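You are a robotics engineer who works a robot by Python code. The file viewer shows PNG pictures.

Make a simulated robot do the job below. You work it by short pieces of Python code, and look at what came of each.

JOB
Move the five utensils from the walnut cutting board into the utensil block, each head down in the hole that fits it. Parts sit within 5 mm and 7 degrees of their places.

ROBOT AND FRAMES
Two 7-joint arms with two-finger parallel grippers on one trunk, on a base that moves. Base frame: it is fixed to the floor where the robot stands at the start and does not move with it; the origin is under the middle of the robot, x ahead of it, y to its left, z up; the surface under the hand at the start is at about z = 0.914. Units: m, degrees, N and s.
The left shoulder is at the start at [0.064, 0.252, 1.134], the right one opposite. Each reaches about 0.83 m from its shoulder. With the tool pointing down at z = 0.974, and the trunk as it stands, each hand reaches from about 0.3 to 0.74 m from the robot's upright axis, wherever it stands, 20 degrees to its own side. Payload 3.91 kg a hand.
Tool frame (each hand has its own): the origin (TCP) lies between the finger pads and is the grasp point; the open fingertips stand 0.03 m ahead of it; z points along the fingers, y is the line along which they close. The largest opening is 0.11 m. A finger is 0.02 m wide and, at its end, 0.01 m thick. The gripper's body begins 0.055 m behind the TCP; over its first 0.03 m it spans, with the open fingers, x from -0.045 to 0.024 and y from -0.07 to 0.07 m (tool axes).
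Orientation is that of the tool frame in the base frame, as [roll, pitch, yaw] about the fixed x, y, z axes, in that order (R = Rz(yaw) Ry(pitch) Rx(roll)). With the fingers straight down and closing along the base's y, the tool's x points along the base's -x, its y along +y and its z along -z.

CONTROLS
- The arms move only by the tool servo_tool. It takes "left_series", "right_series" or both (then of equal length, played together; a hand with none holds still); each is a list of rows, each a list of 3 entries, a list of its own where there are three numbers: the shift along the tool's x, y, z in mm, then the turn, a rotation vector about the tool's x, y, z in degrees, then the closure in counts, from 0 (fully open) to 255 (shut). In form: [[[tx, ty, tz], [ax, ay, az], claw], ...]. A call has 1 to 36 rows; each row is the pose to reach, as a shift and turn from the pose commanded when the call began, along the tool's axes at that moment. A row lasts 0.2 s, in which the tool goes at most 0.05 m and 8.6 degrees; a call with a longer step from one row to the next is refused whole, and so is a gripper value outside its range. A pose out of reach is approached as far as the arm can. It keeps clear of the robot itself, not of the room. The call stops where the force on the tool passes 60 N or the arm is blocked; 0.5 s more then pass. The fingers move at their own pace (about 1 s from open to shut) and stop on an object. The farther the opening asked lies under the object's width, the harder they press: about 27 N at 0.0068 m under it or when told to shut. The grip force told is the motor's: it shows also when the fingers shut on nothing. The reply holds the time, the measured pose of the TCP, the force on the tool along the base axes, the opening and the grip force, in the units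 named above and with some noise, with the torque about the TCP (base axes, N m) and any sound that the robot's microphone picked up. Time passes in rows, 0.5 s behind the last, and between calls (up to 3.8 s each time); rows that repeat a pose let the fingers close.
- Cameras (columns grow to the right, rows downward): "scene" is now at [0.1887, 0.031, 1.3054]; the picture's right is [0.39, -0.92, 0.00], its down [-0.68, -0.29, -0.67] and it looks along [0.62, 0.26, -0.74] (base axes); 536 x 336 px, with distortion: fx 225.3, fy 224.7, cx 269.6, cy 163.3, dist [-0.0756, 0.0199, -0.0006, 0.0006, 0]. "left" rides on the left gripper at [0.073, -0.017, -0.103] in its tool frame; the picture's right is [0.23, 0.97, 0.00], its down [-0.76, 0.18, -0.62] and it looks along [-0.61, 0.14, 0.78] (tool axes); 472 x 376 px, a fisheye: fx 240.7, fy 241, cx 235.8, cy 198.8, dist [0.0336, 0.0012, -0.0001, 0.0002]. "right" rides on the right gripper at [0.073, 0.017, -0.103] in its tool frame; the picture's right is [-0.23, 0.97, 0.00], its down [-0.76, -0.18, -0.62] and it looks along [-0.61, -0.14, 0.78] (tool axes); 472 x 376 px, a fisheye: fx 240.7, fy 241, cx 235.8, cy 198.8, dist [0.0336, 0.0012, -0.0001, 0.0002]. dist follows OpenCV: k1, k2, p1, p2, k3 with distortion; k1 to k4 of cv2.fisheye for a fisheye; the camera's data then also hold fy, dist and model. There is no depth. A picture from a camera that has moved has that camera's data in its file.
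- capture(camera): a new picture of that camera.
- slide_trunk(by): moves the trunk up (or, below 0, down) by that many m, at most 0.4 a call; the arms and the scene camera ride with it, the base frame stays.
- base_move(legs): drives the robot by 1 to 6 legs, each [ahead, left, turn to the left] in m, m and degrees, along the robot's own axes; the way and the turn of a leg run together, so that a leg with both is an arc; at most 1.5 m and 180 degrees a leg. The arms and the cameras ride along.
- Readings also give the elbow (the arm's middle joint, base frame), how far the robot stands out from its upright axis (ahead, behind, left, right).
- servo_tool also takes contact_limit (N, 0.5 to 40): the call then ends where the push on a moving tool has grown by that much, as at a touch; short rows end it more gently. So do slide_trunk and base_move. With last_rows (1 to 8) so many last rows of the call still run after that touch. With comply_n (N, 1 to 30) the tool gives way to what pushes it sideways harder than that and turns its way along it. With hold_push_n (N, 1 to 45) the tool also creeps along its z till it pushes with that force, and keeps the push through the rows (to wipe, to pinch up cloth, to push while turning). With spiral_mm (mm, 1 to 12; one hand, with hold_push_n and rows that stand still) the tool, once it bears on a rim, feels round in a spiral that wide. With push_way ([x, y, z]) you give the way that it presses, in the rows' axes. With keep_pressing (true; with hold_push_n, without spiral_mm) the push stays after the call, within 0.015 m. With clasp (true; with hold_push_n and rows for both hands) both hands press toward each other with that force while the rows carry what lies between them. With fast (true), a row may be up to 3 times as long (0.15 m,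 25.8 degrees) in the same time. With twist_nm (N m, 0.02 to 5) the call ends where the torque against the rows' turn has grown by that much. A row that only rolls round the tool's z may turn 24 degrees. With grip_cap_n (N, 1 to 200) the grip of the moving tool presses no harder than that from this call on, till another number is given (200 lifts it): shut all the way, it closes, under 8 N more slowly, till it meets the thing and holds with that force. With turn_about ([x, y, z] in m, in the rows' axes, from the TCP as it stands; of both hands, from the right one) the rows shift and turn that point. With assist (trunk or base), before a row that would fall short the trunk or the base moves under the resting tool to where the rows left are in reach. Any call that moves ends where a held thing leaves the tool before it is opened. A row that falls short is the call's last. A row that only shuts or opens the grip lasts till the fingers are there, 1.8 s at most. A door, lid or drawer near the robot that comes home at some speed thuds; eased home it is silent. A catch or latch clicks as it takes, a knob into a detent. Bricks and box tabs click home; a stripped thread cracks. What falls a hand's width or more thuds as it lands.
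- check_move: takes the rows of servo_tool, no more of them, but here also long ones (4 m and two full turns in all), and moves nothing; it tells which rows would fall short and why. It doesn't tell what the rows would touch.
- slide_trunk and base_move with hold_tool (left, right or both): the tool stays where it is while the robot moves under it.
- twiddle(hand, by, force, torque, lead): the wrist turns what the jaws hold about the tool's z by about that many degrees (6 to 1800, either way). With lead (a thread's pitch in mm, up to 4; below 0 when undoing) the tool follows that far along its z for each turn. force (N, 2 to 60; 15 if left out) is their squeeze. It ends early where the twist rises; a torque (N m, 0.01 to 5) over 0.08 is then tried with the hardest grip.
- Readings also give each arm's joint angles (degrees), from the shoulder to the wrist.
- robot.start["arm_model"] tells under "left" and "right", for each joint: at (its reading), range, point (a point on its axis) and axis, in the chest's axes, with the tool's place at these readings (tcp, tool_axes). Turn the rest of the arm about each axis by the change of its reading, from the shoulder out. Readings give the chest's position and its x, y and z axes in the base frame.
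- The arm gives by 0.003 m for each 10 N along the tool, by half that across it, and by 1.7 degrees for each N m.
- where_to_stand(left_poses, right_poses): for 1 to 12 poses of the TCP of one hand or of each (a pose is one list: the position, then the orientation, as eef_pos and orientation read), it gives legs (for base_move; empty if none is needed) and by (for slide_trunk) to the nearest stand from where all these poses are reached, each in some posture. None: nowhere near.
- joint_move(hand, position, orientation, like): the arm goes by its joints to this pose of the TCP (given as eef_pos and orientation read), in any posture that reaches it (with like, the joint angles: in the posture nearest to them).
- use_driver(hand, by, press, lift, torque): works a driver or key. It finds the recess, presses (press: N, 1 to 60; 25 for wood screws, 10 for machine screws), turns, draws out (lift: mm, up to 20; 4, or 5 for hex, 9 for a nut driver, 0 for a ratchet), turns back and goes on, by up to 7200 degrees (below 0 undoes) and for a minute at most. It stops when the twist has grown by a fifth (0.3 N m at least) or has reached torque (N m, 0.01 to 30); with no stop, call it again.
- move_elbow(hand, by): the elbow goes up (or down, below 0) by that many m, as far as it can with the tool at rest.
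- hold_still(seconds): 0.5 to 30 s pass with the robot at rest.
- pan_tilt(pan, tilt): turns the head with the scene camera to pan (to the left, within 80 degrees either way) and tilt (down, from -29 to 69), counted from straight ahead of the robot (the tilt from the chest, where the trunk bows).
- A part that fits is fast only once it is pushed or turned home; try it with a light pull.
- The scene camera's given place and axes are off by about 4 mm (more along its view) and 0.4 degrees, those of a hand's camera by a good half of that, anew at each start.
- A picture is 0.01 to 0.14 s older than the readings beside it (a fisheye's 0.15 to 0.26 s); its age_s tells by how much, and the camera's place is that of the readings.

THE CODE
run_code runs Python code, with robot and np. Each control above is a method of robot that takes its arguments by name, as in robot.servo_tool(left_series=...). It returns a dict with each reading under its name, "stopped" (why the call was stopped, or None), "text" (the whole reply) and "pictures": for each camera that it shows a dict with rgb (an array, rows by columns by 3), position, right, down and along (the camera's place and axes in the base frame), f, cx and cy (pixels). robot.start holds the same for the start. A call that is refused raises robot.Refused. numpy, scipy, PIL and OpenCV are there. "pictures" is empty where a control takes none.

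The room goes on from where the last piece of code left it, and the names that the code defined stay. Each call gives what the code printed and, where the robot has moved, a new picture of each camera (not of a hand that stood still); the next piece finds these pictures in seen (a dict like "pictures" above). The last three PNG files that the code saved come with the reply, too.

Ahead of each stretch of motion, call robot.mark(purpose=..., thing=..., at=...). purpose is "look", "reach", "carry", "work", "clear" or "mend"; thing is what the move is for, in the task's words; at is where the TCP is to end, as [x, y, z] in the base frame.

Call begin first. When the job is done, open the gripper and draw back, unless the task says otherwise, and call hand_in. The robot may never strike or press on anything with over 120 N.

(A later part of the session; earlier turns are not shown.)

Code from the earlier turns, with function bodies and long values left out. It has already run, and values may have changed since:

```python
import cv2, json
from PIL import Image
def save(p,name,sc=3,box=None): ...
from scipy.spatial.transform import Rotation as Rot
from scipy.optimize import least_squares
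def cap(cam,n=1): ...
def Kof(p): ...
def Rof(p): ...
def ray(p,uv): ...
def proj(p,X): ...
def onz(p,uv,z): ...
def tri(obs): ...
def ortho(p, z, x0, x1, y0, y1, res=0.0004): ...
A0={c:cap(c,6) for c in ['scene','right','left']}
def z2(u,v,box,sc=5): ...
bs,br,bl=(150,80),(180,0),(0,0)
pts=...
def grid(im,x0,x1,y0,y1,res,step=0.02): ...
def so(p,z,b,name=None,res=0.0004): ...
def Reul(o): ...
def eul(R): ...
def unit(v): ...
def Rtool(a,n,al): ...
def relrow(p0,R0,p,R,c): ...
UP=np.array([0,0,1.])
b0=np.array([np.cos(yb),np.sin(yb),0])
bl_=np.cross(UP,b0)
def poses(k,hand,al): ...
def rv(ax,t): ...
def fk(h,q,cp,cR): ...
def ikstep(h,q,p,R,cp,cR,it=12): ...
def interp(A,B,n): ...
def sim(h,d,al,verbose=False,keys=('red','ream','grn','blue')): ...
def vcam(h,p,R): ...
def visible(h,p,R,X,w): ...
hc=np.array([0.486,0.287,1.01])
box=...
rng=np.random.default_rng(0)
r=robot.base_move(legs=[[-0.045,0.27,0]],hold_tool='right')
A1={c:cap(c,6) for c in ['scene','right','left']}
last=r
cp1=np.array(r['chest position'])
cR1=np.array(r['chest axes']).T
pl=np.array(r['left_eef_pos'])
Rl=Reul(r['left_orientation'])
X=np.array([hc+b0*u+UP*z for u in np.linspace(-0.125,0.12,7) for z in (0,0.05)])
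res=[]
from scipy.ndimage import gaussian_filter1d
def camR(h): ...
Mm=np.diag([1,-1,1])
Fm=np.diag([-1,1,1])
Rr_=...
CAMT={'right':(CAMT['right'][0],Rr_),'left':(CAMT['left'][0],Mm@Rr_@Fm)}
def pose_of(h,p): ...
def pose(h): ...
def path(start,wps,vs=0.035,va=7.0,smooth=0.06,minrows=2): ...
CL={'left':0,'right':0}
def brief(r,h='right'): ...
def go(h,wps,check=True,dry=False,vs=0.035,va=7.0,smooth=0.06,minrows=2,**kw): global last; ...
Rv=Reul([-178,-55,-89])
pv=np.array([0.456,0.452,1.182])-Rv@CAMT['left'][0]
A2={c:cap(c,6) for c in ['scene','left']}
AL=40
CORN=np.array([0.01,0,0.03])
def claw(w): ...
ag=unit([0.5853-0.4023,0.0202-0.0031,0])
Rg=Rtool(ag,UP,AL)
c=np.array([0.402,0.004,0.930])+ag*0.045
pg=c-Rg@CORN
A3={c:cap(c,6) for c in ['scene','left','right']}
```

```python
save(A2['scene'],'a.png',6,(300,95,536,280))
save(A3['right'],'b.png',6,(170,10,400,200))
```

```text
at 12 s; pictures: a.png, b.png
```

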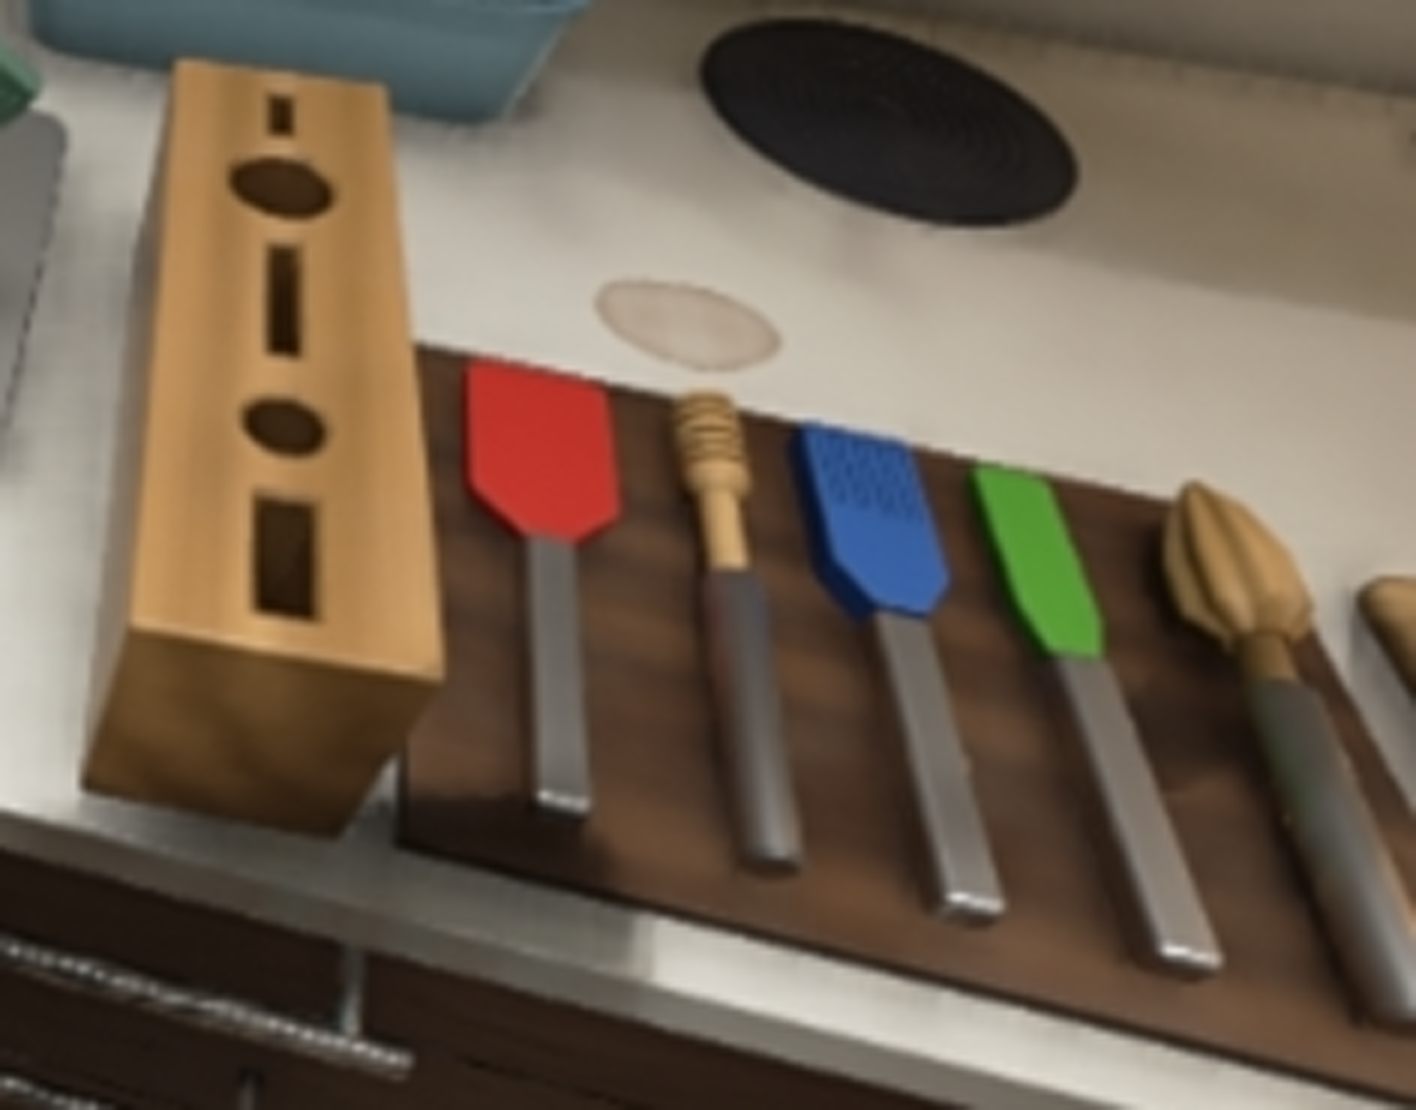

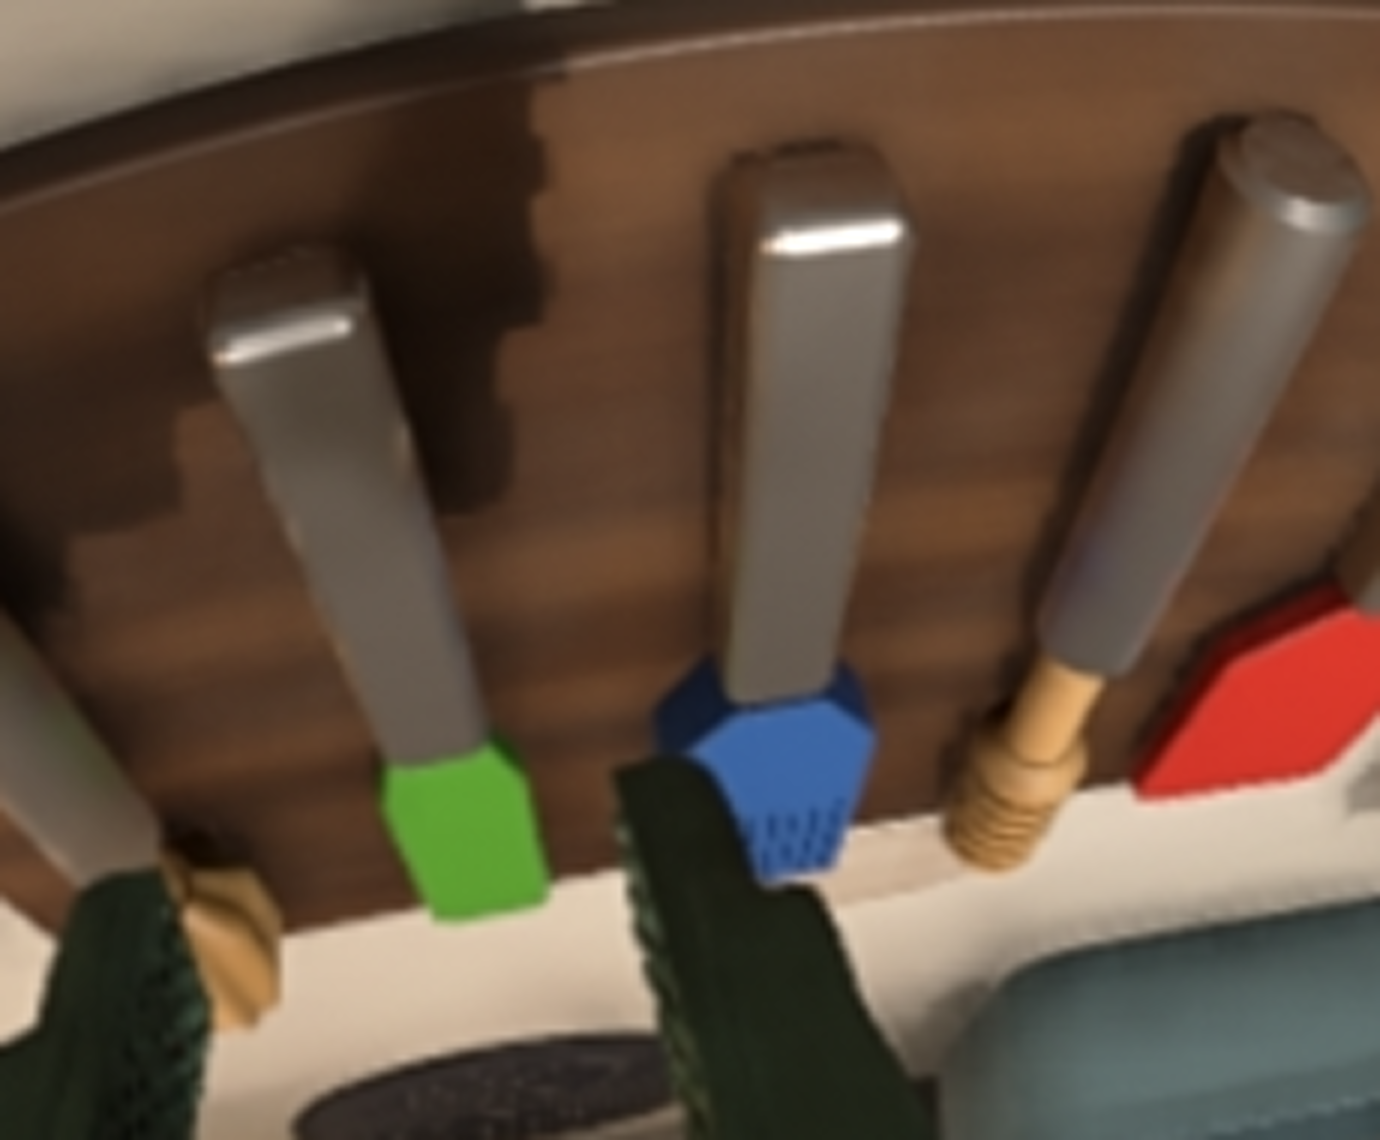

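```python
V={'s0':('scene',A0['scene']),'r0':('right',A0['right']),'l0':('left',A0['left']),'s2':('scene',A2['scene']),'l2':('left',A2['left']),'r3':('right',A3['right'])}
OB=[]
for k,v in pts.items():
    for c,u,b in zip(['s0','r0','l0'],v,[bs,br,bl]):
        if u and not (k=='blk_nl' and c=='r0') and not (k.startswith('brd_n') and c=='s0'): OB.append((c,k,z2(*u,b)))
OB.append(('s0','blk_nl_b',z2(137,590,bs))); OB.append(('l0','blk_nl_b',z2(808,98,bl)))
OB.append(('s0','brd_nr_b',z2(1178,853,bs)))
for k,u in dict(blk_nr=(443,679),blk_nl=(131,627),blk_fr=(386,86),blk_fl=(176,60),blk_nr_b=(338,837),blk_nl_b=(81,787),h1=(286,556),h2=(284,426),h3=(283,299),h4=(281,186),h5=(281,115),red_end=(563,798),red_neck=(552,539),red_tip=(537,369),blue_end=(970,901),blue_neck=(902,614),blue_tip=(856,432),grn_end=(1188,954),grn_neck=(1078,657),grn_tip=(1011,469),stain=(686,324)).items(): OB.append(('s2',k,z2(*u,(300,95),6)))
for k,u in dict(blk_nr=(962,208),blk_nl=(999,381),blk_fr=(243,156),blk_fl=(170,331),blk_nl_b=(893,490),h1=(896,271),h2=(759,250),h3=(583,232),h4=(402,229),h5=(278,231),blue_end=(838,86),grn_end=(836,39),stain=(384,101)).items(): OB.append(('l2',k,z2(*u,(0,0),3)))
for k,u in dict(blue_end=(833,237),grn_end=(285,341),grn_tip=(493,914),grn_neck=(441,760),blue_neck=(786,699),blue_tip=(785,880)).items():
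    if k!='blue_tip': OB.append(('r3',k,z2(*u,(170,10),6)))
for k,u in dict(red_end=(1355,139),brd_nr=(228,254),brd_nr_b=(233,229),blk_fr=(1252,581),blk_fr_b=(1203,417)).items(): OB.append(('r3',k,z2(*u,(0,0),3)))
TOOLOB=[('r0',(0.01,0.055,0.03),z2(970,390,(0,0),3)),('r0',(0.01,-0.055,0.03),z2(455,497,(0,0),3)),('r0',(-0.01,-0.055,0.03),z2(487,565,(0,0),3)),('r3',(0.01,0.023,0.03),z2(614,772,(170,10),6)),('r3',(0.01,-0.023,0.03),z2(160,868,(170,10),6)),
 ('l2',(0.01,-0.055,0.03),z2(431,386,(0,0),3)),('l2',(0.01,0.055,0.03),z2(955,496,(0,0),3)),('l2',(-0.01,0.055,0.03),z2(922,563,(0,0),3))]
free=sorted({k for _,k,_ in OB if not k.startswith('blk') and not k[0]+k[1:].strip('12345')=='h'})
def adj(p,d,e=None):
    c=dict(p); R=Rof(p); M=R@Rot.from_rotvec(d[3:]).as_matrix(); pos=p['position']+R@d[:3]
    if e is not None: M=Rot.from_rotvec(e[3:]).as_matrix()@M; pos=pos+e[:3]
    c.update(position=pos,right=M[:,0],down=M[:,1],along=M[:,2]); return c
cams=['scene','left','right']
def unpack(x):
    D={c:x[6*i:6*i+6] for i,c in enumerate(cams)}; o=18
    E={v:x[o+6*i:o+6*i+6] for i,v in enumerate(V)}; o+=6*len(V)
    B=x[o:o+12]; o+=12
    Pt={k:x[o+3*i:o+3*i+3] for i,k in enumerate(free)}
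    u=np.array([np.cos(B[3]),np.sin(B[3]),0]); v=np.cross(UP,u)
    for nm,su,sv in [('nr',-1,-1),('nl',-1,1),('fr',1,-1),('fl',1,1)]:
        Pt['blk_'+nm]=B[:3]+su*u*B[4]/2+sv*v*B[5]/2; Pt['blk_'+nm+'_b']=Pt['blk_'+nm]-UP*B[6]
    for i in range(5): Pt['h%d'%(i+1)]=B[:3]+u*B[7+i]-UP*0.0015
    return D,E,B,Pt
def resid(x):
    D,E,B,Pt=unpack(x); C={v:adj(p,D[c],E[v]) for v,(c,p) in V.items()}
    r=[(proj(C[v],Pt[k])[0]-uv)/0.45 for v,k,uv in OB]
    for v,X,uv in TOOLOB:
        c,p=V[v]; hp,hR=pose_of(c,p); r.append((proj(adj(p,D[c]),hp+hR@np.array(X))[0]-uv)/0.8)
    for c in cams:
        s=1 if c=='scene' else 0.55; r.append(D[c]/(s*np.r_[0.003,0.003,0.005,[np.radians(0.35)]*3]))
    for v in V: r.append(E[v]/np.r_[[0.0008]*3,[np.radians(0.08)]*3]*(3 if v=='r3' else 1))
    zb=np.mean([Pt[k][2] for k in ['brd_nl','brd_nr','brd_fl','brd_fr']])
    r.append([(Pt[k][2]-zb)/0.0003 for k in ['brd_nl','brd_nr','brd_fl','brd_fr']]); r.append((Pt['brd_nr']-Pt['brd_nr_b'])[:2]/0.0003); r.append([(Pt['brd_nr_b'][2]-Pt['blk_nr_b'][2])/0.0005])
    return np.concatenate(r)
x0=np.r_[np.zeros(18+6*len(V)),0.486,0.287,1.01,np.radians(9),0.26,0.078,0.093,-0.1,-0.053,0,0.056,0.1,np.concatenate([tri([(V[v][1],uv) for v,kk,uv in OB if kk==k])[0] if sum(kk==k for _,kk,_ in OB)>1 else [0.366,0.207,0.93] for k in free])]
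sol=least_squares(resid,x0,loss='soft_l1',x_scale=0.001)
D,E,B,Pt=unpack(sol.x)
cov=np.sqrt(np.diag(np.linalg.inv(sol.jac.T@sol.jac)))
for c in D: print(c,D[c][:3]*1000,np.degrees(D[c][3:]))
for c in E: print(c,E[c][:3]*1000,np.degrees(E[c][3:]))
print(B,np.degrees(B[3]),cov[54:66])
for k in Pt: print(k,Pt[k])
rr=resid(sol.x)[:2*len(OB)].reshape(-1,2)*0.45; print('rms',rr.std(),[(OB[i][:2],rr[i].round(1)) for i in range(len(OB)) if abs(rr[i]).max()>0.8]); print(resid(sol.x)[2*len(OB):2*len(OB)+16]*.8)
```

```text
scene [-0.4798  0.892   8.8613] [-0.2469  0.0316  0.17  ]
left [ 2.2123 -0.1931  3.6209] [-0.1772  0.13   -0.162 ]
right [-0.8344 -0.3585  1.2744] [-0.1129  0.1515 -0.0172]
s0 [-0.1084  0.5008  0.0141] [ 0.0462 -0.0124  0.0087]
r0 [2.9657 0.9933 0.4478] [ 0.084  -0.0721 -0.0225]
l0 [ 0.0876 -1.0164  0.3776] [-0.0721  0.0284  0.2454]
s2 [ 0.1244 -0.434  -0.1395] [-0.0467  0.0246 -0.0159]
l2 [-0.0456  0.7953 -0.7445] [ 0.23   -0.0219 -0.0827]
r3 [-0.0982 -0.069  -0.0071] [-0.0068  0.0017 -0.0002]
[ 0.4877  0.2901  1.0083  0.1764  0.2609  0.0776  0.0916 -0.0993 -0.0518  0.0036  0.0613  0.1043] 10.104779754269222 [0.0008 0.0008 0.0008 0.0026 0.0009 0.0004 0.0006 0.0005 0.0004 0.0005 0.0005 0.0006]
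blue_end [0.4023 0.0594 0.9366]
blue_neck [0.5023 0.0691 0.9379]
blue_tip [0.5858 0.0764 0.9385]
brd_fl [0.5845 0.2322 0.9237]
brd_fr [ 0.6143 -0.0719  0.9236]
brd_nl [0.3701 0.2124 0.9237]
brd_nr [ 0.3999 -0.0923  0.9237]
brd_nr_b [ 0.3998 -0.0924  0.9164]
grn_end [0.407  0.0041 0.9375]
grn_neck [0.5073 0.0139 0.9372]
grn_tip [0.5921 0.0213 0.9345]
hon_neck [0.4998 0.123  0.9361]
red_end [0.3919 0.1722 0.9364]
red_neck [0.4915 0.181  0.9362]
red_tip [0.5764 0.1888 0.9347]
stain [0.6518 0.1247 0.9145]
blk_nr [0.3661 0.2291 1.0083]
blk_nr_b [0.3661 0.2291 0.9166]
blk_nl [0.3525 0.3054 1.0083]
blk_nl_b [0.3525 0.3054 0.9166]
blk_fr [0.623  0.2748 1.0083]
blk_fr_b [0.623  0.2748 0.9166]
blk_fl [0.6094 0.3512 1.0083]
blk_fl_b [0.6094 0.3512 0.9166]
h1 [0.39   0.2727 1.0068]
h2 [0.4368 0.281  1.0068]
h3 [0.4913 0.2908 1.0068]
h4 [0.5481 0.3009 1.0068]
h5 [0.5905 0.3084 1.0068]
rms 0.33964060836707055 [(('s0', 'blk_nr'), array([-1.1, -0.3])), (('s0', 'blk_nl'), array([-0.9, -0. ])), (('l0', 'blk_nl'), array([-0.8, -0.4])), (('s0', 'blk_fl'), array([-1. , -0.2])), (('r0', 'red_end'), array([0.3, 1.1])), (('r0', 'blue_end'), array([0.2, 0.8])), (('r0', 'blue_neck'), array([ 0.8, -0.1])), (('s0', 'brd_nr_b'), array([-1.3,  0. ])), (('r3', 'blue_neck'), array([-0.9,  0.2]))]
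[-0.9344 -0.0487  0.0947 -0.644   0.9325  0.5757 -1.4043  0.2035  0.6609 -0.5513  1.775  -0.4922  0.316  -1.0904 -0.3953  0.8181]
at 12 s; pictures: none, as the robot has not moved
```

```python
def odo(p,o):
    c=dict(p); Rz=Rot.from_rotvec([0,0,o[2]]).as_matrix(); c0=np.array([0.0,0.15,0])
    c['position']=Rz@(p['position']-c0)+c0+[o[0],o[1],0]
    for k in ['right','down','along']: c[k]=Rz@p[k]
    return c
def resid2(x):
    o=x[-3:]; D,E,B,Pt=unpack(x); C={v:adj(odo(p,o) if v[1]=='0' else p,D[c],E[v]) for v,(c,p) in V.items()}
    r=[(proj(C[v],Pt[k])[0]-uv)/0.4 for v,k,uv in OB]
    for v,X,uv in TOOLOB:
        c,p=V[v]; hp,hR=pose_of(c,p); r.append((proj(adj(p,D[c]),hp+hR@np.array(X))[0]-uv)/0.8)
    for c in cams:
        s=1 if c=='scene' else 0.55; r.append(D[c]/(s*np.r_[0.003,0.003,0.005,[np.radians(0.35)]*3]))
    for v in V: r.append(E[v]/np.r_[[0.0008]*3,[np.radians(0.1)]*3]*(3 if v=='r3' else 1))
    zb=np.mean([Pt[k][2] for k in ['brd_nl','brd_nr','brd_fl','brd_fr']])
    r.append([(Pt[k][2]-zb)/0.0003 for k in ['brd_nl','brd_nr','brd_fl','brd_fr']]); r.append((Pt['brd_nr']-Pt['brd_nr_b'])[:2]/0.0003); r.append([(Pt['brd_nr_b'][2]-Pt['blk_nr_b'][2])/0.0005])
    r.append(o/[0.005,0.005,0.01])
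    return np.concatenate(r)
sol=least_squares(resid2,np.r_[sol.x,0,0,0],loss='soft_l1',x_scale=0.001)
D,E,B,Pt=unpack(sol.x); print('odo',sol.x[-3:])
for c in D: print(c,D[c][:3]*1000,np.degrees(D[c][3:]))
for c in E: print(c,E[c][:3]*1000,np.degrees(E[c][3:]))
print(B,np.degrees(B[3]))
for k in Pt: print(k,Pt[k])
rr=resid2(sol.x)[:2*len(OB)].reshape(-1,2)*0.4; print('rms',rr.std())
def CR(p): return adj(p,D['right'])
def CLf(p): return adj(p,D['left'],E['l2'])
def CS(p): return adj(p,D['scene'],E['s2'])
so(CR(A3['right']),0.936,(0.36,0.62,-0.10,0.22),'a.png',0.0003)
```

```text
odo [ 0.0017 -0.0006  0.0026]
scene [-0.1976  1.3322  8.4171] [-0.2629 -0.0174  0.1768]
left [2.0721 0.0041 3.4359] [-0.0702  0.1558 -0.1639]
right [-0.9287 -0.3303  1.6257] [-0.0791  0.1748 -0.0269]
s0 [-0.6193  0.2125 -0.0616] [ 0.0661  0.012  -0.0342]
r0 [1.4471 0.4403 0.4788] [ 0.1016 -0.0878 -0.0938]
l0 [-0.1741 -0.9277  0.3027] [-0.0951  0.0629  0.1849]
s2 [ 0.6269 -0.1941 -0.0786] [-0.0624  0.0077  0.0245]
l2 [ 0.0476  0.6503 -0.7797] [ 0.3955 -0.0187 -0.0677]
r3 [-0.0666 -0.0337  0.0005] [-0.0116  0.0009  0.005 ]
[ 0.488   0.2903  1.008   0.1775  0.2611  0.0777  0.0917 -0.0993 -0.0518  0.0037  0.0614  0.1044] 10.172217775594616
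blue_end [0.4027 0.0594 0.9363]
blue_neck [0.5029 0.0692 0.9376]
blue_tip [0.5864 0.0767 0.9381]
brd_fl [0.585  0.2327 0.9232]
brd_fr [ 0.6152 -0.0715  0.9232]
brd_nl [0.3704 0.2125 0.9232]
brd_nr [ 0.4006 -0.0927  0.9232]
brd_nr_b [ 0.4006 -0.0927  0.916 ]
grn_end [0.4075 0.004  0.9372]
grn_neck [0.508  0.0139 0.9368]
grn_tip [0.5928 0.0214 0.934 ]
hon_neck [0.5003 0.1231 0.9358]
red_end [0.3922 0.1722 0.9362]
red_neck [0.4918 0.1812 0.9359]
red_tip [0.5767 0.1892 0.9344]
stain [0.6522 0.1252 0.9142]
blk_nr [0.3664 0.2291 1.008 ]
blk_nr_b [0.3664 0.2291 0.9163]
blk_nl [0.3526 0.3055 1.008 ]
blk_nl_b [0.3526 0.3055 0.9163]
blk_fr [0.6233 0.2752 1.008 ]
blk_fr_b [0.6233 0.2752 0.9163]
blk_fl [0.6096 0.3516 1.008 ]
blk_fl_b [0.6096 0.3516 0.9163]
h1 [0.3903 0.2728 1.0065]
h2 [0.437  0.2812 1.0065]
h3 [0.4916 0.291  1.0065]
h4 [0.5484 0.3012 1.0065]
h5 [0.5907 0.3088 1.0065]
rms 0.332825134260781
at 12 s; pictures: a.png
```

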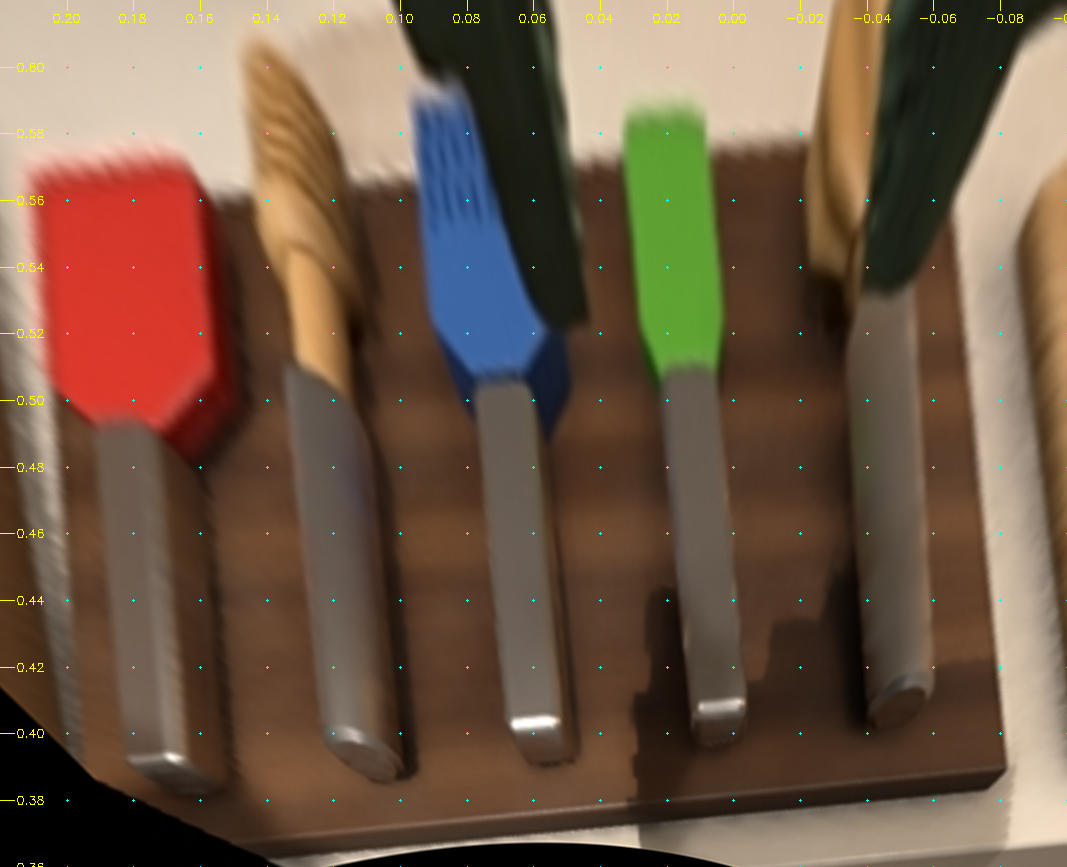

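```python
ZB=0.9232; ZT=1.008
ub=np.array([np.cos(B[3]),np.sin(B[3]),0]); vb=np.cross(UP,ub)
def dirz(d): return np.array([np.cos(np.radians(d)),np.sin(np.radians(d)),0])
ag=dirz(5.4); Rg=Rtool(ag,UP,AL)
pg=np.array([0.407,0.004,ZB+0.0022])+ag*0.048-Rg@CORN
robot.mark(purpose='reach',thing='green spatula',at=list(map(float,pg)))
go('right',[(pg,Rg,claw(0.036))],vs=0.016)
G0=cap('right',4); save(G0,'a.png',4,(120,0,400,250))
```

```text
stopped None t 13.4 eef_pos=[0.441, 0.0055, 0.966] orientation=[-178.7, 41.1, -174.0] force=[-6.6, -4.5, 25.9] ft_torque=[-0.59, -0.15, -0.17] grip_width=0.0365 grasp_force=1.7 joint angles=[121.5, 66.8, -100.5, 134.9, -132.5, 68.9, -107.8] chest [-0.0021, 0.2726, 1.1434] [-0.0457, 0.2683, 0.0] []
 rows 6 pose [0.4397 0.0078 0.9664] [-178.6363   41.0071 -174.0121] err mm [-3.4676  0.4036 11.5904] deg [-0.9319 -1.1049 -0.2978]
at 14 s; pictures: scene, right, a.png
```

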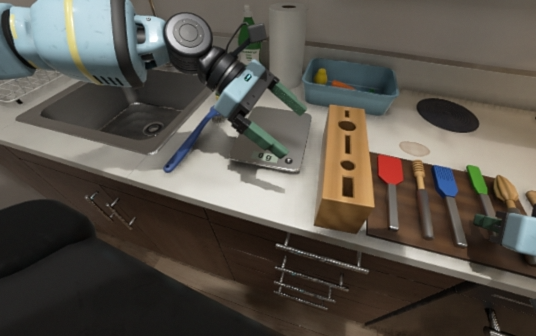

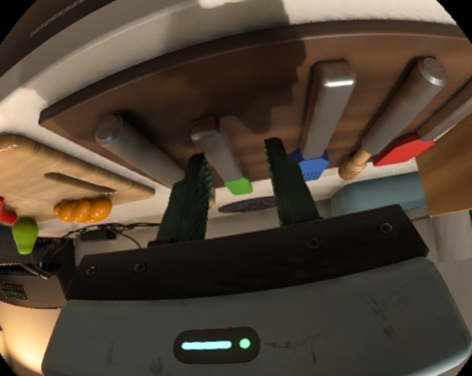

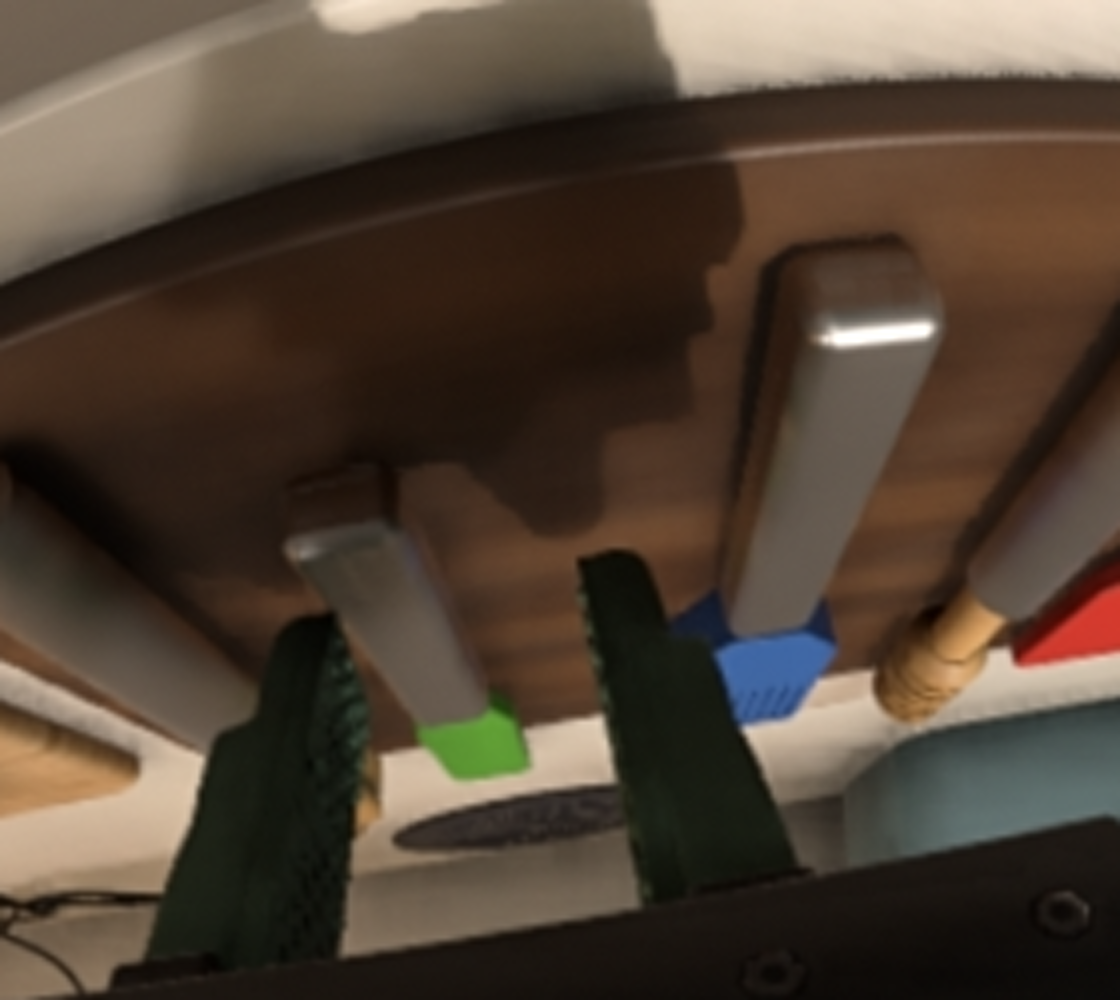

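```python
G0s=cap('scene',4); G0l=cap('left',4)
so(CR(G0),0.936,(0.36,0.66,-0.10,0.22),'a.png',0.0004)
Image.fromarray(np.hstack([so(CS(p),0.936,(0.36,0.66,-0.10,0.22),None,0.0005) for p in (A3['scene'],G0s)])).save('b.png')
Image.fromarray(np.vstack([cv2.resize(p['rgb'][:100,100:350],None,fx=5,fy=5,interpolation=cv2.INTER_CUBIC) for p in (A3['left'],G0l)])).save('c.png')
print(onz(CR(G0),[z2(338,543,(120,0),4),z2(452,720,(120,0),4)],0.937),onz(CR(G0),z2(491,774,(120,0),4),0.934))
print(last['text'])
```

```text
[[ 0.4322 -0.0053  0.937 ]
 [ 0.5286  0.0009  0.937 ]] [[0.6081 0.0059 0.934 ]]
time_s: 13.4
left_eef_pos: [0.4412, 0.4094, 1.0622]
left_orientation: [-177.6, -54.9, -89.2]
left_force: [0.2, -0.2, -0.3]
left_ft_torque: [0.01, 0.0, -0.01]
left_grip_width: 0.1099
left_grasp_force: 0.0
left_joint angles: [-37.7, 125.5, 64.1, 109.4, 148.2, -41.7, 118.1]
left_elbow: [0.2174, 0.7774, 1.2142]
right_eef_pos: [0.441, 0.0055, 0.966]
right_orientation: [-178.7, 41.1, -174.0]
right_force: [-6.6, -4.5, 25.9]
right_ft_torque: [-0.59, -0.15, -0.17]
right_grip_width: 0.0365
right_grasp_force: 1.7
right_joint angles: [121.5, 66.8, -100.5, 134.9, -132.5, 68.9, -107.8]
right_elbow: [0.1781, -0.2777, 1.1397]
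right joints allow a turn about the tool's z of: [340.0, -70.0]
trunk travel left (down, up): [-0.398, 0.117]
robot x, y, heading: [-0.0457, 0.2683, 0.0]
stands out: [0.558, 0.294, 0.585, 0.611]
chest position: [-0.0021, 0.2726, 1.1434]
chest axes: [[0.8917, 0.0015, -0.4527], [-0.0019, 1.0, -0.0006], [0.4527, 0.0014, 0.8917]]
head pan, tilt: [22.9, 47.7]
at 14 s; pictures: a.png, b.png, c.png
```

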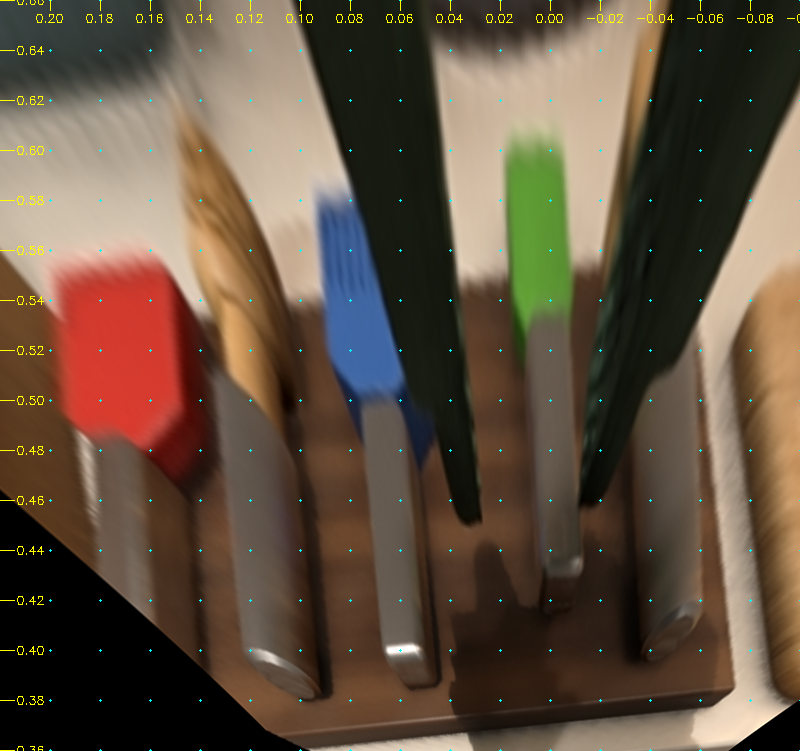

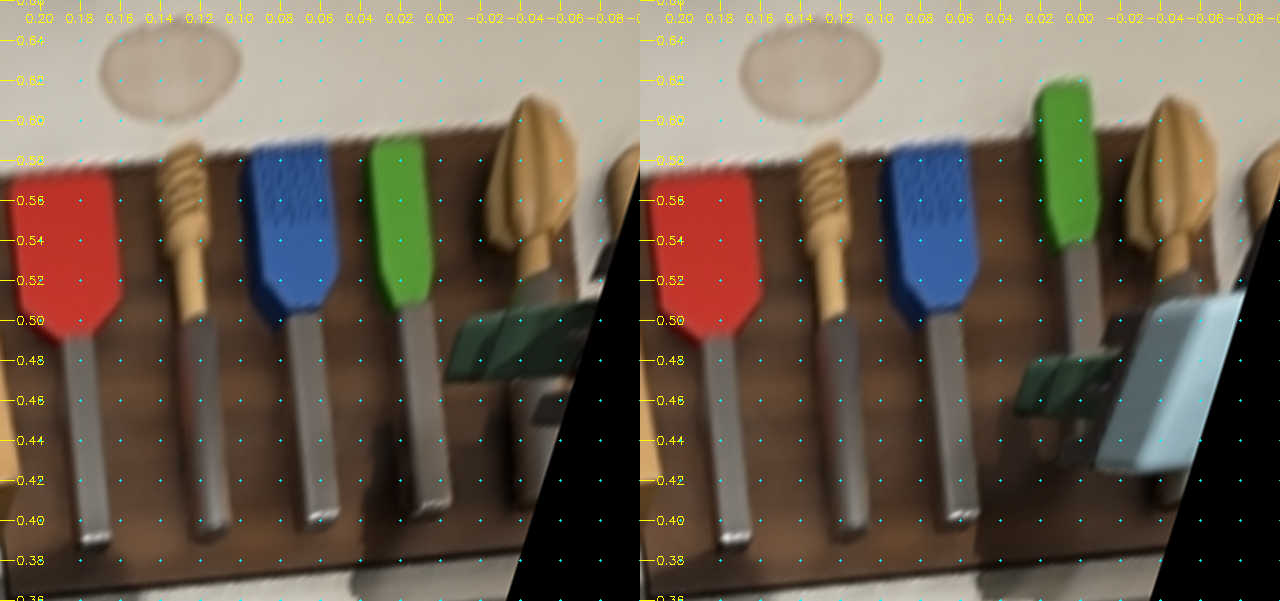

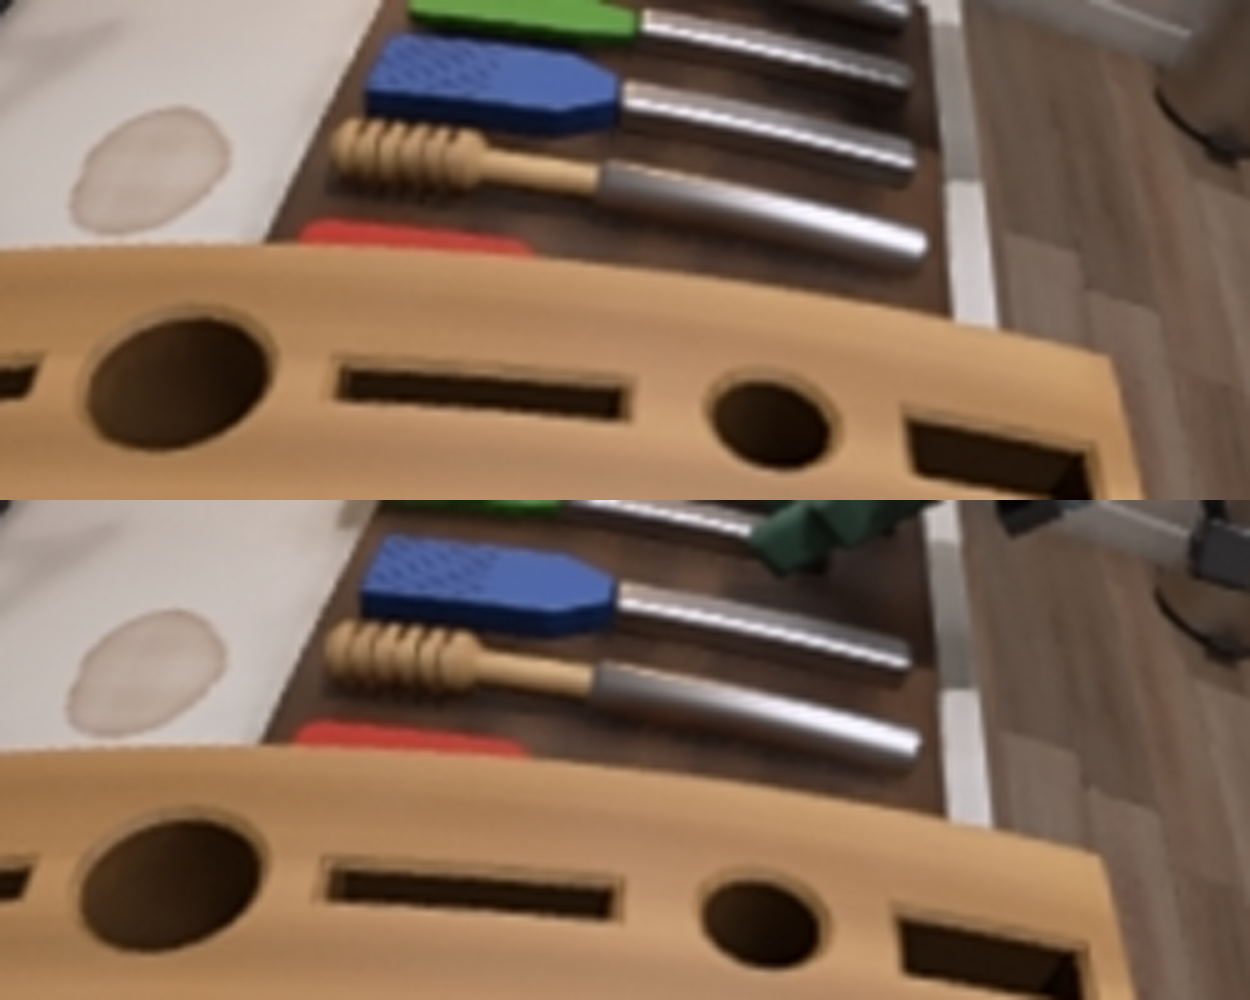

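```python
def go(h,wps,check=True,dry=False,vs=0.035,va=7.0,smooth=0.06,minrows=2,start=None,**kw):
    global last
    p,R=start or pose(h); rows=[relrow(p,R,*w) for w in path((p,R,CL[h]),wps,vs,va,smooth,minrows)]
    if check:
        t=robot.check_move(**{h+'_series':rows})['text']
        if dry or not t.startswith('every row'): print(len(rows),'rows:',t); return None
    last=robot.servo_tool(**{h+'_series':rows},**kw); CL[h]=wps[-1][2]; brief(last,h)
    p,R=pose(h); print(' rows',len(rows),'pose',p,eul(R),'err mm',(p-wps[-1][0])*1000,'deg',Rot.from_matrix(R@wps[-1][1].T).as_rotvec(degrees=True))
    return last
st=(pg,Rg)
ag=dirz(3.9); Rg=Rtool(ag,UP,AL)
pg=np.array([0.434,-0.0055,ZB+0.0022])+ag*0.045-Rg@CORN
robot.mark(purpose='mend',thing='green spatula',at=list(map(float,pg)))
go('right',[(st[0]+UP*0.024,st[1],claw(0.036)),(pg+UP*0.024,Rg,claw(0.040))],vs=0.016,start=st)
G0=cap('right',4); G0s=cap('scene',4); save(G0,'a.png',4,(120,0,400,250))
Image.fromarray(np.hstack([so(p,0.937,(0.36,0.66,-0.10,0.12),None,0.0004) for p in (CR(G0),CS(G0s))])).save('b.png')
```

```text
stopped None t 14.9 eef_pos=[0.4675, -0.0037, 0.9771] orientation=[-179.6, 40.2, -175.6] force=[-0.2, 0.3, -0.3] ft_torque=[-0.01, 0.02, 0.03] grip_width=0.0388 grasp_force=0.0 joint angles=[122.7, 66.1, -98.6, 129.4, -127.3, 67.5, -112.2] chest [0.0006, 0.2723, 1.1425] [-0.0455, 0.2683, 0.0] []
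 rows 5 pose [ 0.4671 -0.0041  0.9758] [-179.9757   39.9679 -175.7223] err mm [-0.1626 -0.8583 -3.0512] deg [-0.0209  0.0307  0.3621]
at 15 s; pictures: scene, right, a.png, b.png
```

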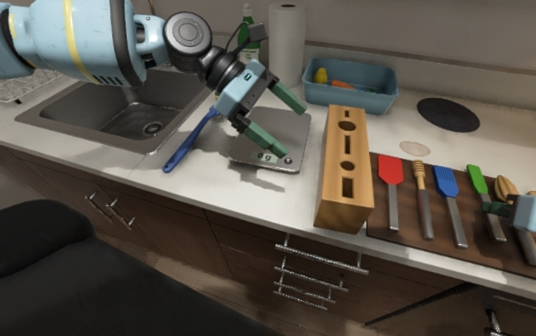

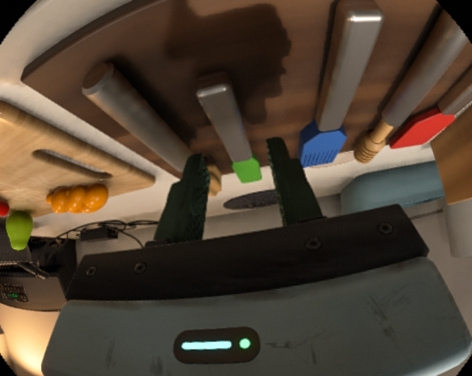

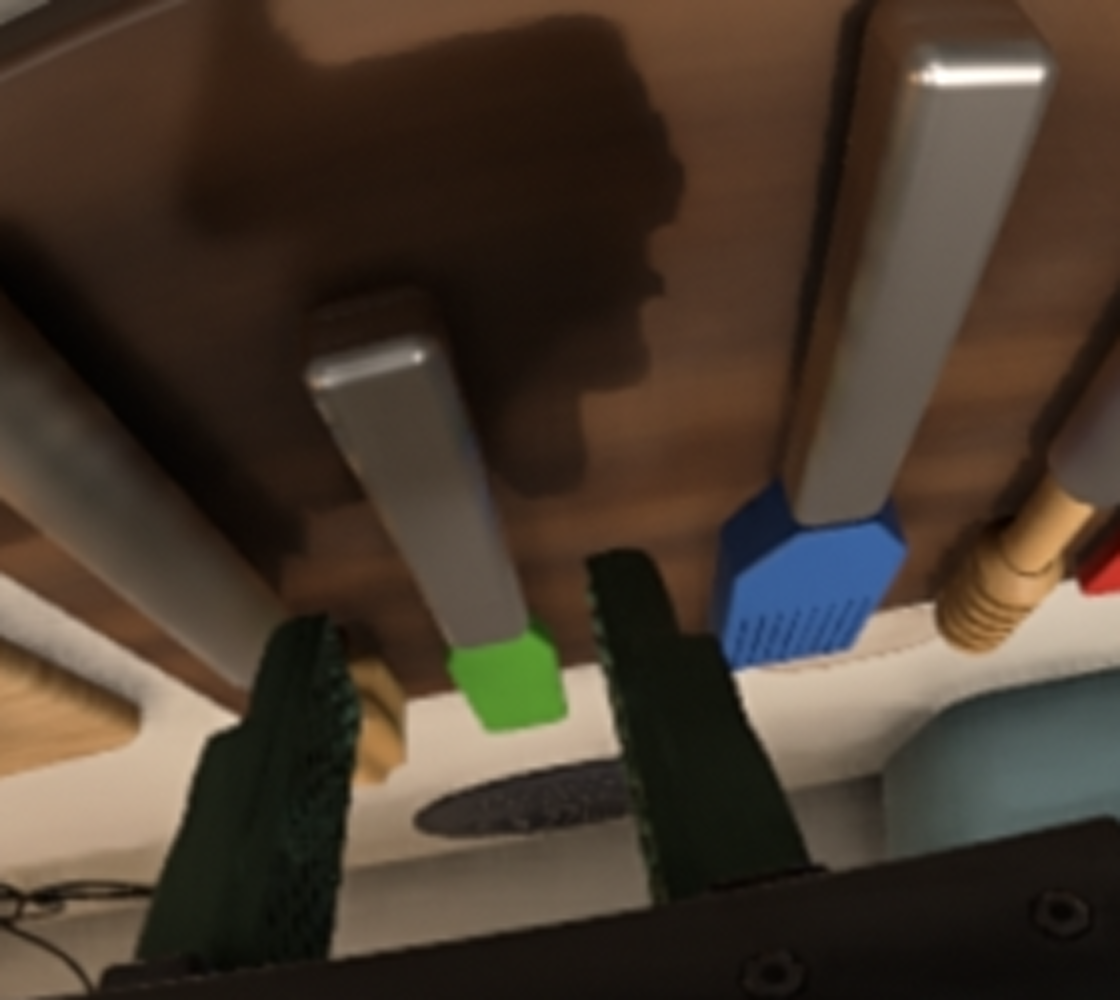

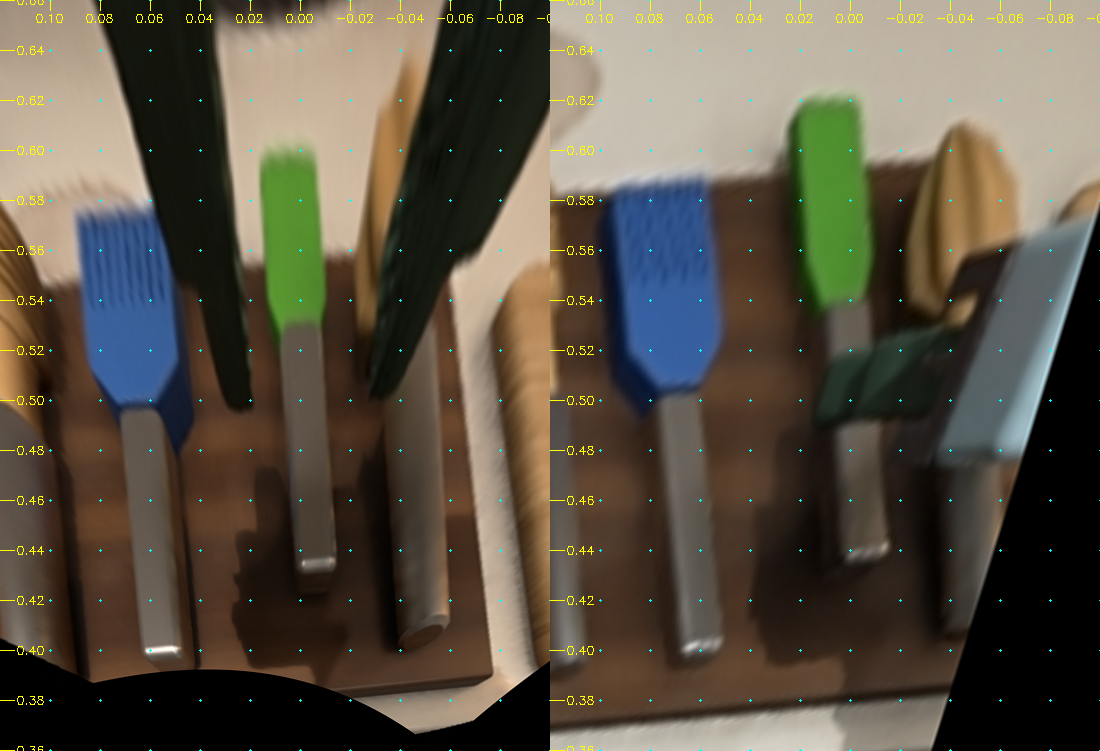

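```python
cpm=np.array([0.0009,0.2716,1.1429]); 
def fkr(r,h='right',cp=None):
    cR=np.array(r['chest axes']).T; u,s,v=np.linalg.svd(cR)
    return fk(h,r[h+'_joint angles'],np.array(r['chest position']) if cp is None else cp,u@v)[:2]
p,R=fkr(last); print('fk',p,eul(R),last['chest axes'])
p,R=fk('right',[126.6, 70.2, -95.8, 139.1, -122.5, 73.1, -110.7],np.array([0.0011, 0.2714, 1.1426]),cR1)[:2]; print('fk r3',p,eul(R),pose_of('right',A3['right'])[0])
p,R=fk('right',[121.5, 66.8, -100.5, 134.9, -132.5, 68.9, -107.8],np.array([-0.0021, 0.2726, 1.1434]),np.array([[0.8917, 0.0015, -0.4527], [-0.0019, 1.0, -0.0006], [0.4527, 0.0014, 0.8917]]).T)[:2]; print('fk contact',p,eul(R))
print(pose_of('right',last['pictures']['right'])[0] if 'right' in last['pictures'] else None)
def pnp(c,obs,sp=0.003,sr=0.3):
    def f(e):
        cc=adj(c,np.zeros(6),e); return np.r_[np.concatenate([(proj(cc,X)[0]-uv)/0.5 for X,uv in obs]),e[:3]/sp,e[3:]/np.radians(sr)]
    s=least_squares(f,np.zeros(6),x_scale=0.001); print('pnp mm',s.x[:3]*1000,'deg',np.degrees(s.x[3:]),'res',(s.fun[:-6]*.5).round(1)); return adj(c,np.zeros(6),s.x),s.x
f4=lambda u,v:z2(u,v,(120,0),4)
cc,e=pnp(CR(G0),[(Pt['blue_end'],f4(985,73)),(Pt['blue_neck'],f4(838,521)),(Pt['blue_tip'],f4(788,660)),(Pt['brd_nr'],np.array([21.3,80]))])
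print(onz(cc,[f4(369,364),f4(490,641)],0.937),onz(cc,f4(527,726),0.934))
print(onz(CS(G0s),proj(CS(G0s),[0.4385,-0.0065,0.937]),0.937))
save(G0,'a.png',6,(0,20,160,160))
```

```text
fk [ 0.468  -0.0029  0.977 ] [-179.6525   40.0983 -175.5165] [[0.8903, 0.0021, -0.4554], [-0.0023, 1.0, 0.0001], [0.4554, 0.001, 0.8903]]
fk r3 [0.4201 0.0037 1.0092] [-179.8977   40.0622 -174.6003] [0.4195 0.0042 1.0099]
fk contact [0.4408 0.0079 0.9661] [-178.6184   41.0418 -173.909 ]
None
pnp mm [-0.4196  1.4952  1.7087] deg [ 0.1396 -0.5292 -0.1252] res [-0.1 -0.3  0.8  0.1 -0.9  0.5  0.2  0. ]
[[ 0.438  -0.0057  0.937 ]
 [ 0.5388  0.0011  0.937 ]] [[0.6244 0.0064 0.934 ]]
[[ 0.4385 -0.0065  0.937 ]]
at 15 s; pictures: a.png
```

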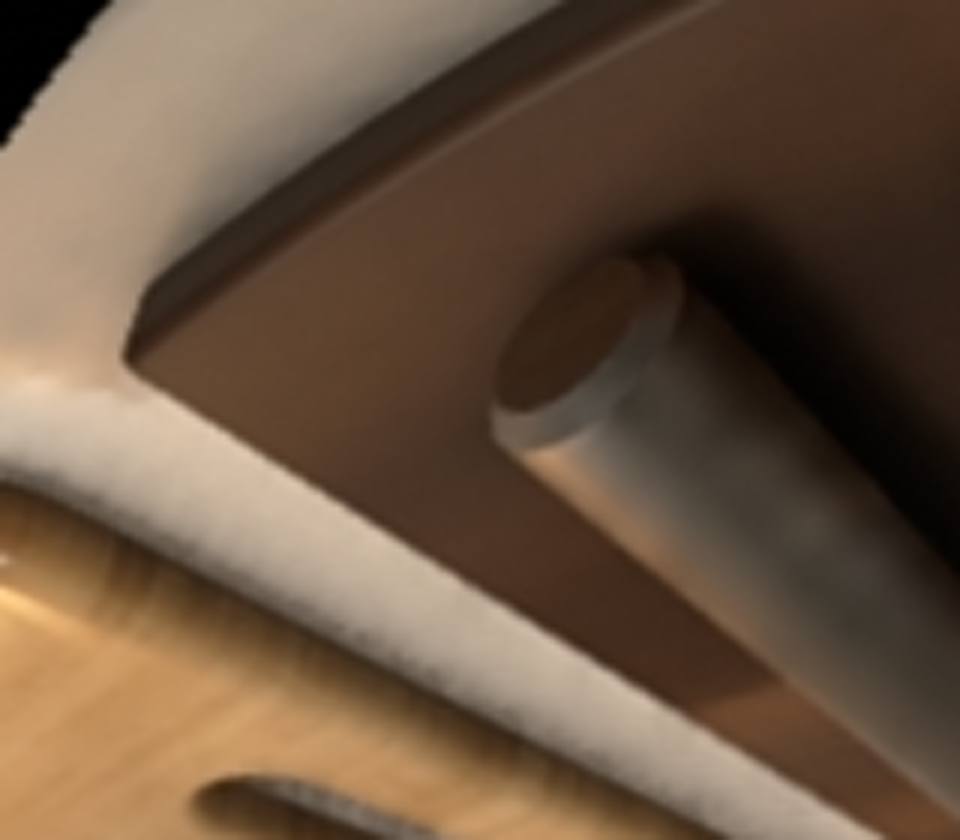

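```python
def hand_from(c):  # hand pose from a corrected right camera
    d=D['right']; Rn=Rof(c)@Rot.from_rotvec(d[3:]).as_matrix().T; pos=c['position']-Rn@d[:3]
    R=Rn@CAMT['right'][1].T; return pos-R@CAMT['right'][0],R
def meas():
    a=pose('right'); b=(np.array(last['right_eef_pos']),Reul(last['right_orientation'])); c=fkr(last)
    return (a[0]+b[0]+c[0])/3,Rot.from_matrix([a[1],b[1],c[1]]).mean().as_matrix()
CMD=meas(); print(CMD[0],eul(CMD[1]))
def mv(wps,check=True,dry=False,vs=0.035,va=7.0,smooth=0.06,minrows=2,**kw):
    global last,CMD,M
    p,R=CMD; rows=[relrow(p,R,*w) for w in path((p,R,CL['right']),wps,vs,va,smooth,minrows)]
    if check:
        t=robot.check_move(right_series=rows)['text']
        if dry or not t.startswith('every row'): print(len(rows),'rows:',t); return None
    last=robot.servo_tool(right_series=rows,**kw); CL['right']=wps[-1][2]; brief(last)
    M=meas(); print(' rows',len(rows),'meas',M[0],eul(M[1]),'err mm',(M[0]-wps[-1][0])*1000,'deg',Rot.from_matrix(M[1]@wps[-1][1].T).as_rotvec(degrees=True))
    CMD=(wps[-1][0],wps[-1][1]) if last['stopped'] is None else M
    return last
def grip(c,**kw):
    global last,M
    last=robot.servo_tool(right_series=[[[0,0,0],[0,0,0],int(c)]],**kw); CL['right']=c; brief(last); M=meas()
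hp,hR=hand_from(cc); cn=hp+hR@CORN; print('corner now',cn,eul(hR))
ag=dirz(3.8); tgt=np.array([0.438,-0.0057,ZB+0.002])+ag*0.045; print(tgt-cn)
pg=CMD[0]+tgt-cn
robot.mark(purpose='reach',thing='green spatula',at=list(map(float,pg)))
mv([(pg,Rtool(dirz(4.0),UP,AL),claw(0.040))],vs=0.008,contact_limit=5)
G1=cap('right',4); G1l=cap('left',4); save(G1,'a.png',4,(120,0,400,250)); save(G1l,'b.png',8,(180,0,310,70))
```

```text
[ 0.4675 -0.0036  0.9766] [-179.7429   40.0888 -175.6131]
corner now [ 0.4788 -0.0019  0.9493] [ 179.8924   40.5058 -175.9327]
[ 0.0041 -0.0008 -0.0241]
stopped None t 16.3 eef_pos=[0.4727, -0.0048, 0.9532] orientation=[179.9, 40.1, -176.2] force=[0.7, 0.2, 0.5] ft_torque=[-0.02, 0.01, -0.01] grip_width=0.0388 grasp_force=0.1 joint angles=[120.8, 65.4, -101.3, 128.1, -131.3, 64.9, -110.0] chest [0.001, 0.2714, 1.1437] [-0.0455, 0.2683, 0.0] []
 rows 5 meas [ 0.4725 -0.0044  0.9538] [ 179.8582   40.103  -176.2082] err mm [0.8754 0.0539 1.2792] deg [ 0.1153 -0.0954 -0.117 ]
at 16 s; pictures: scene, right, a.png, b.png
```

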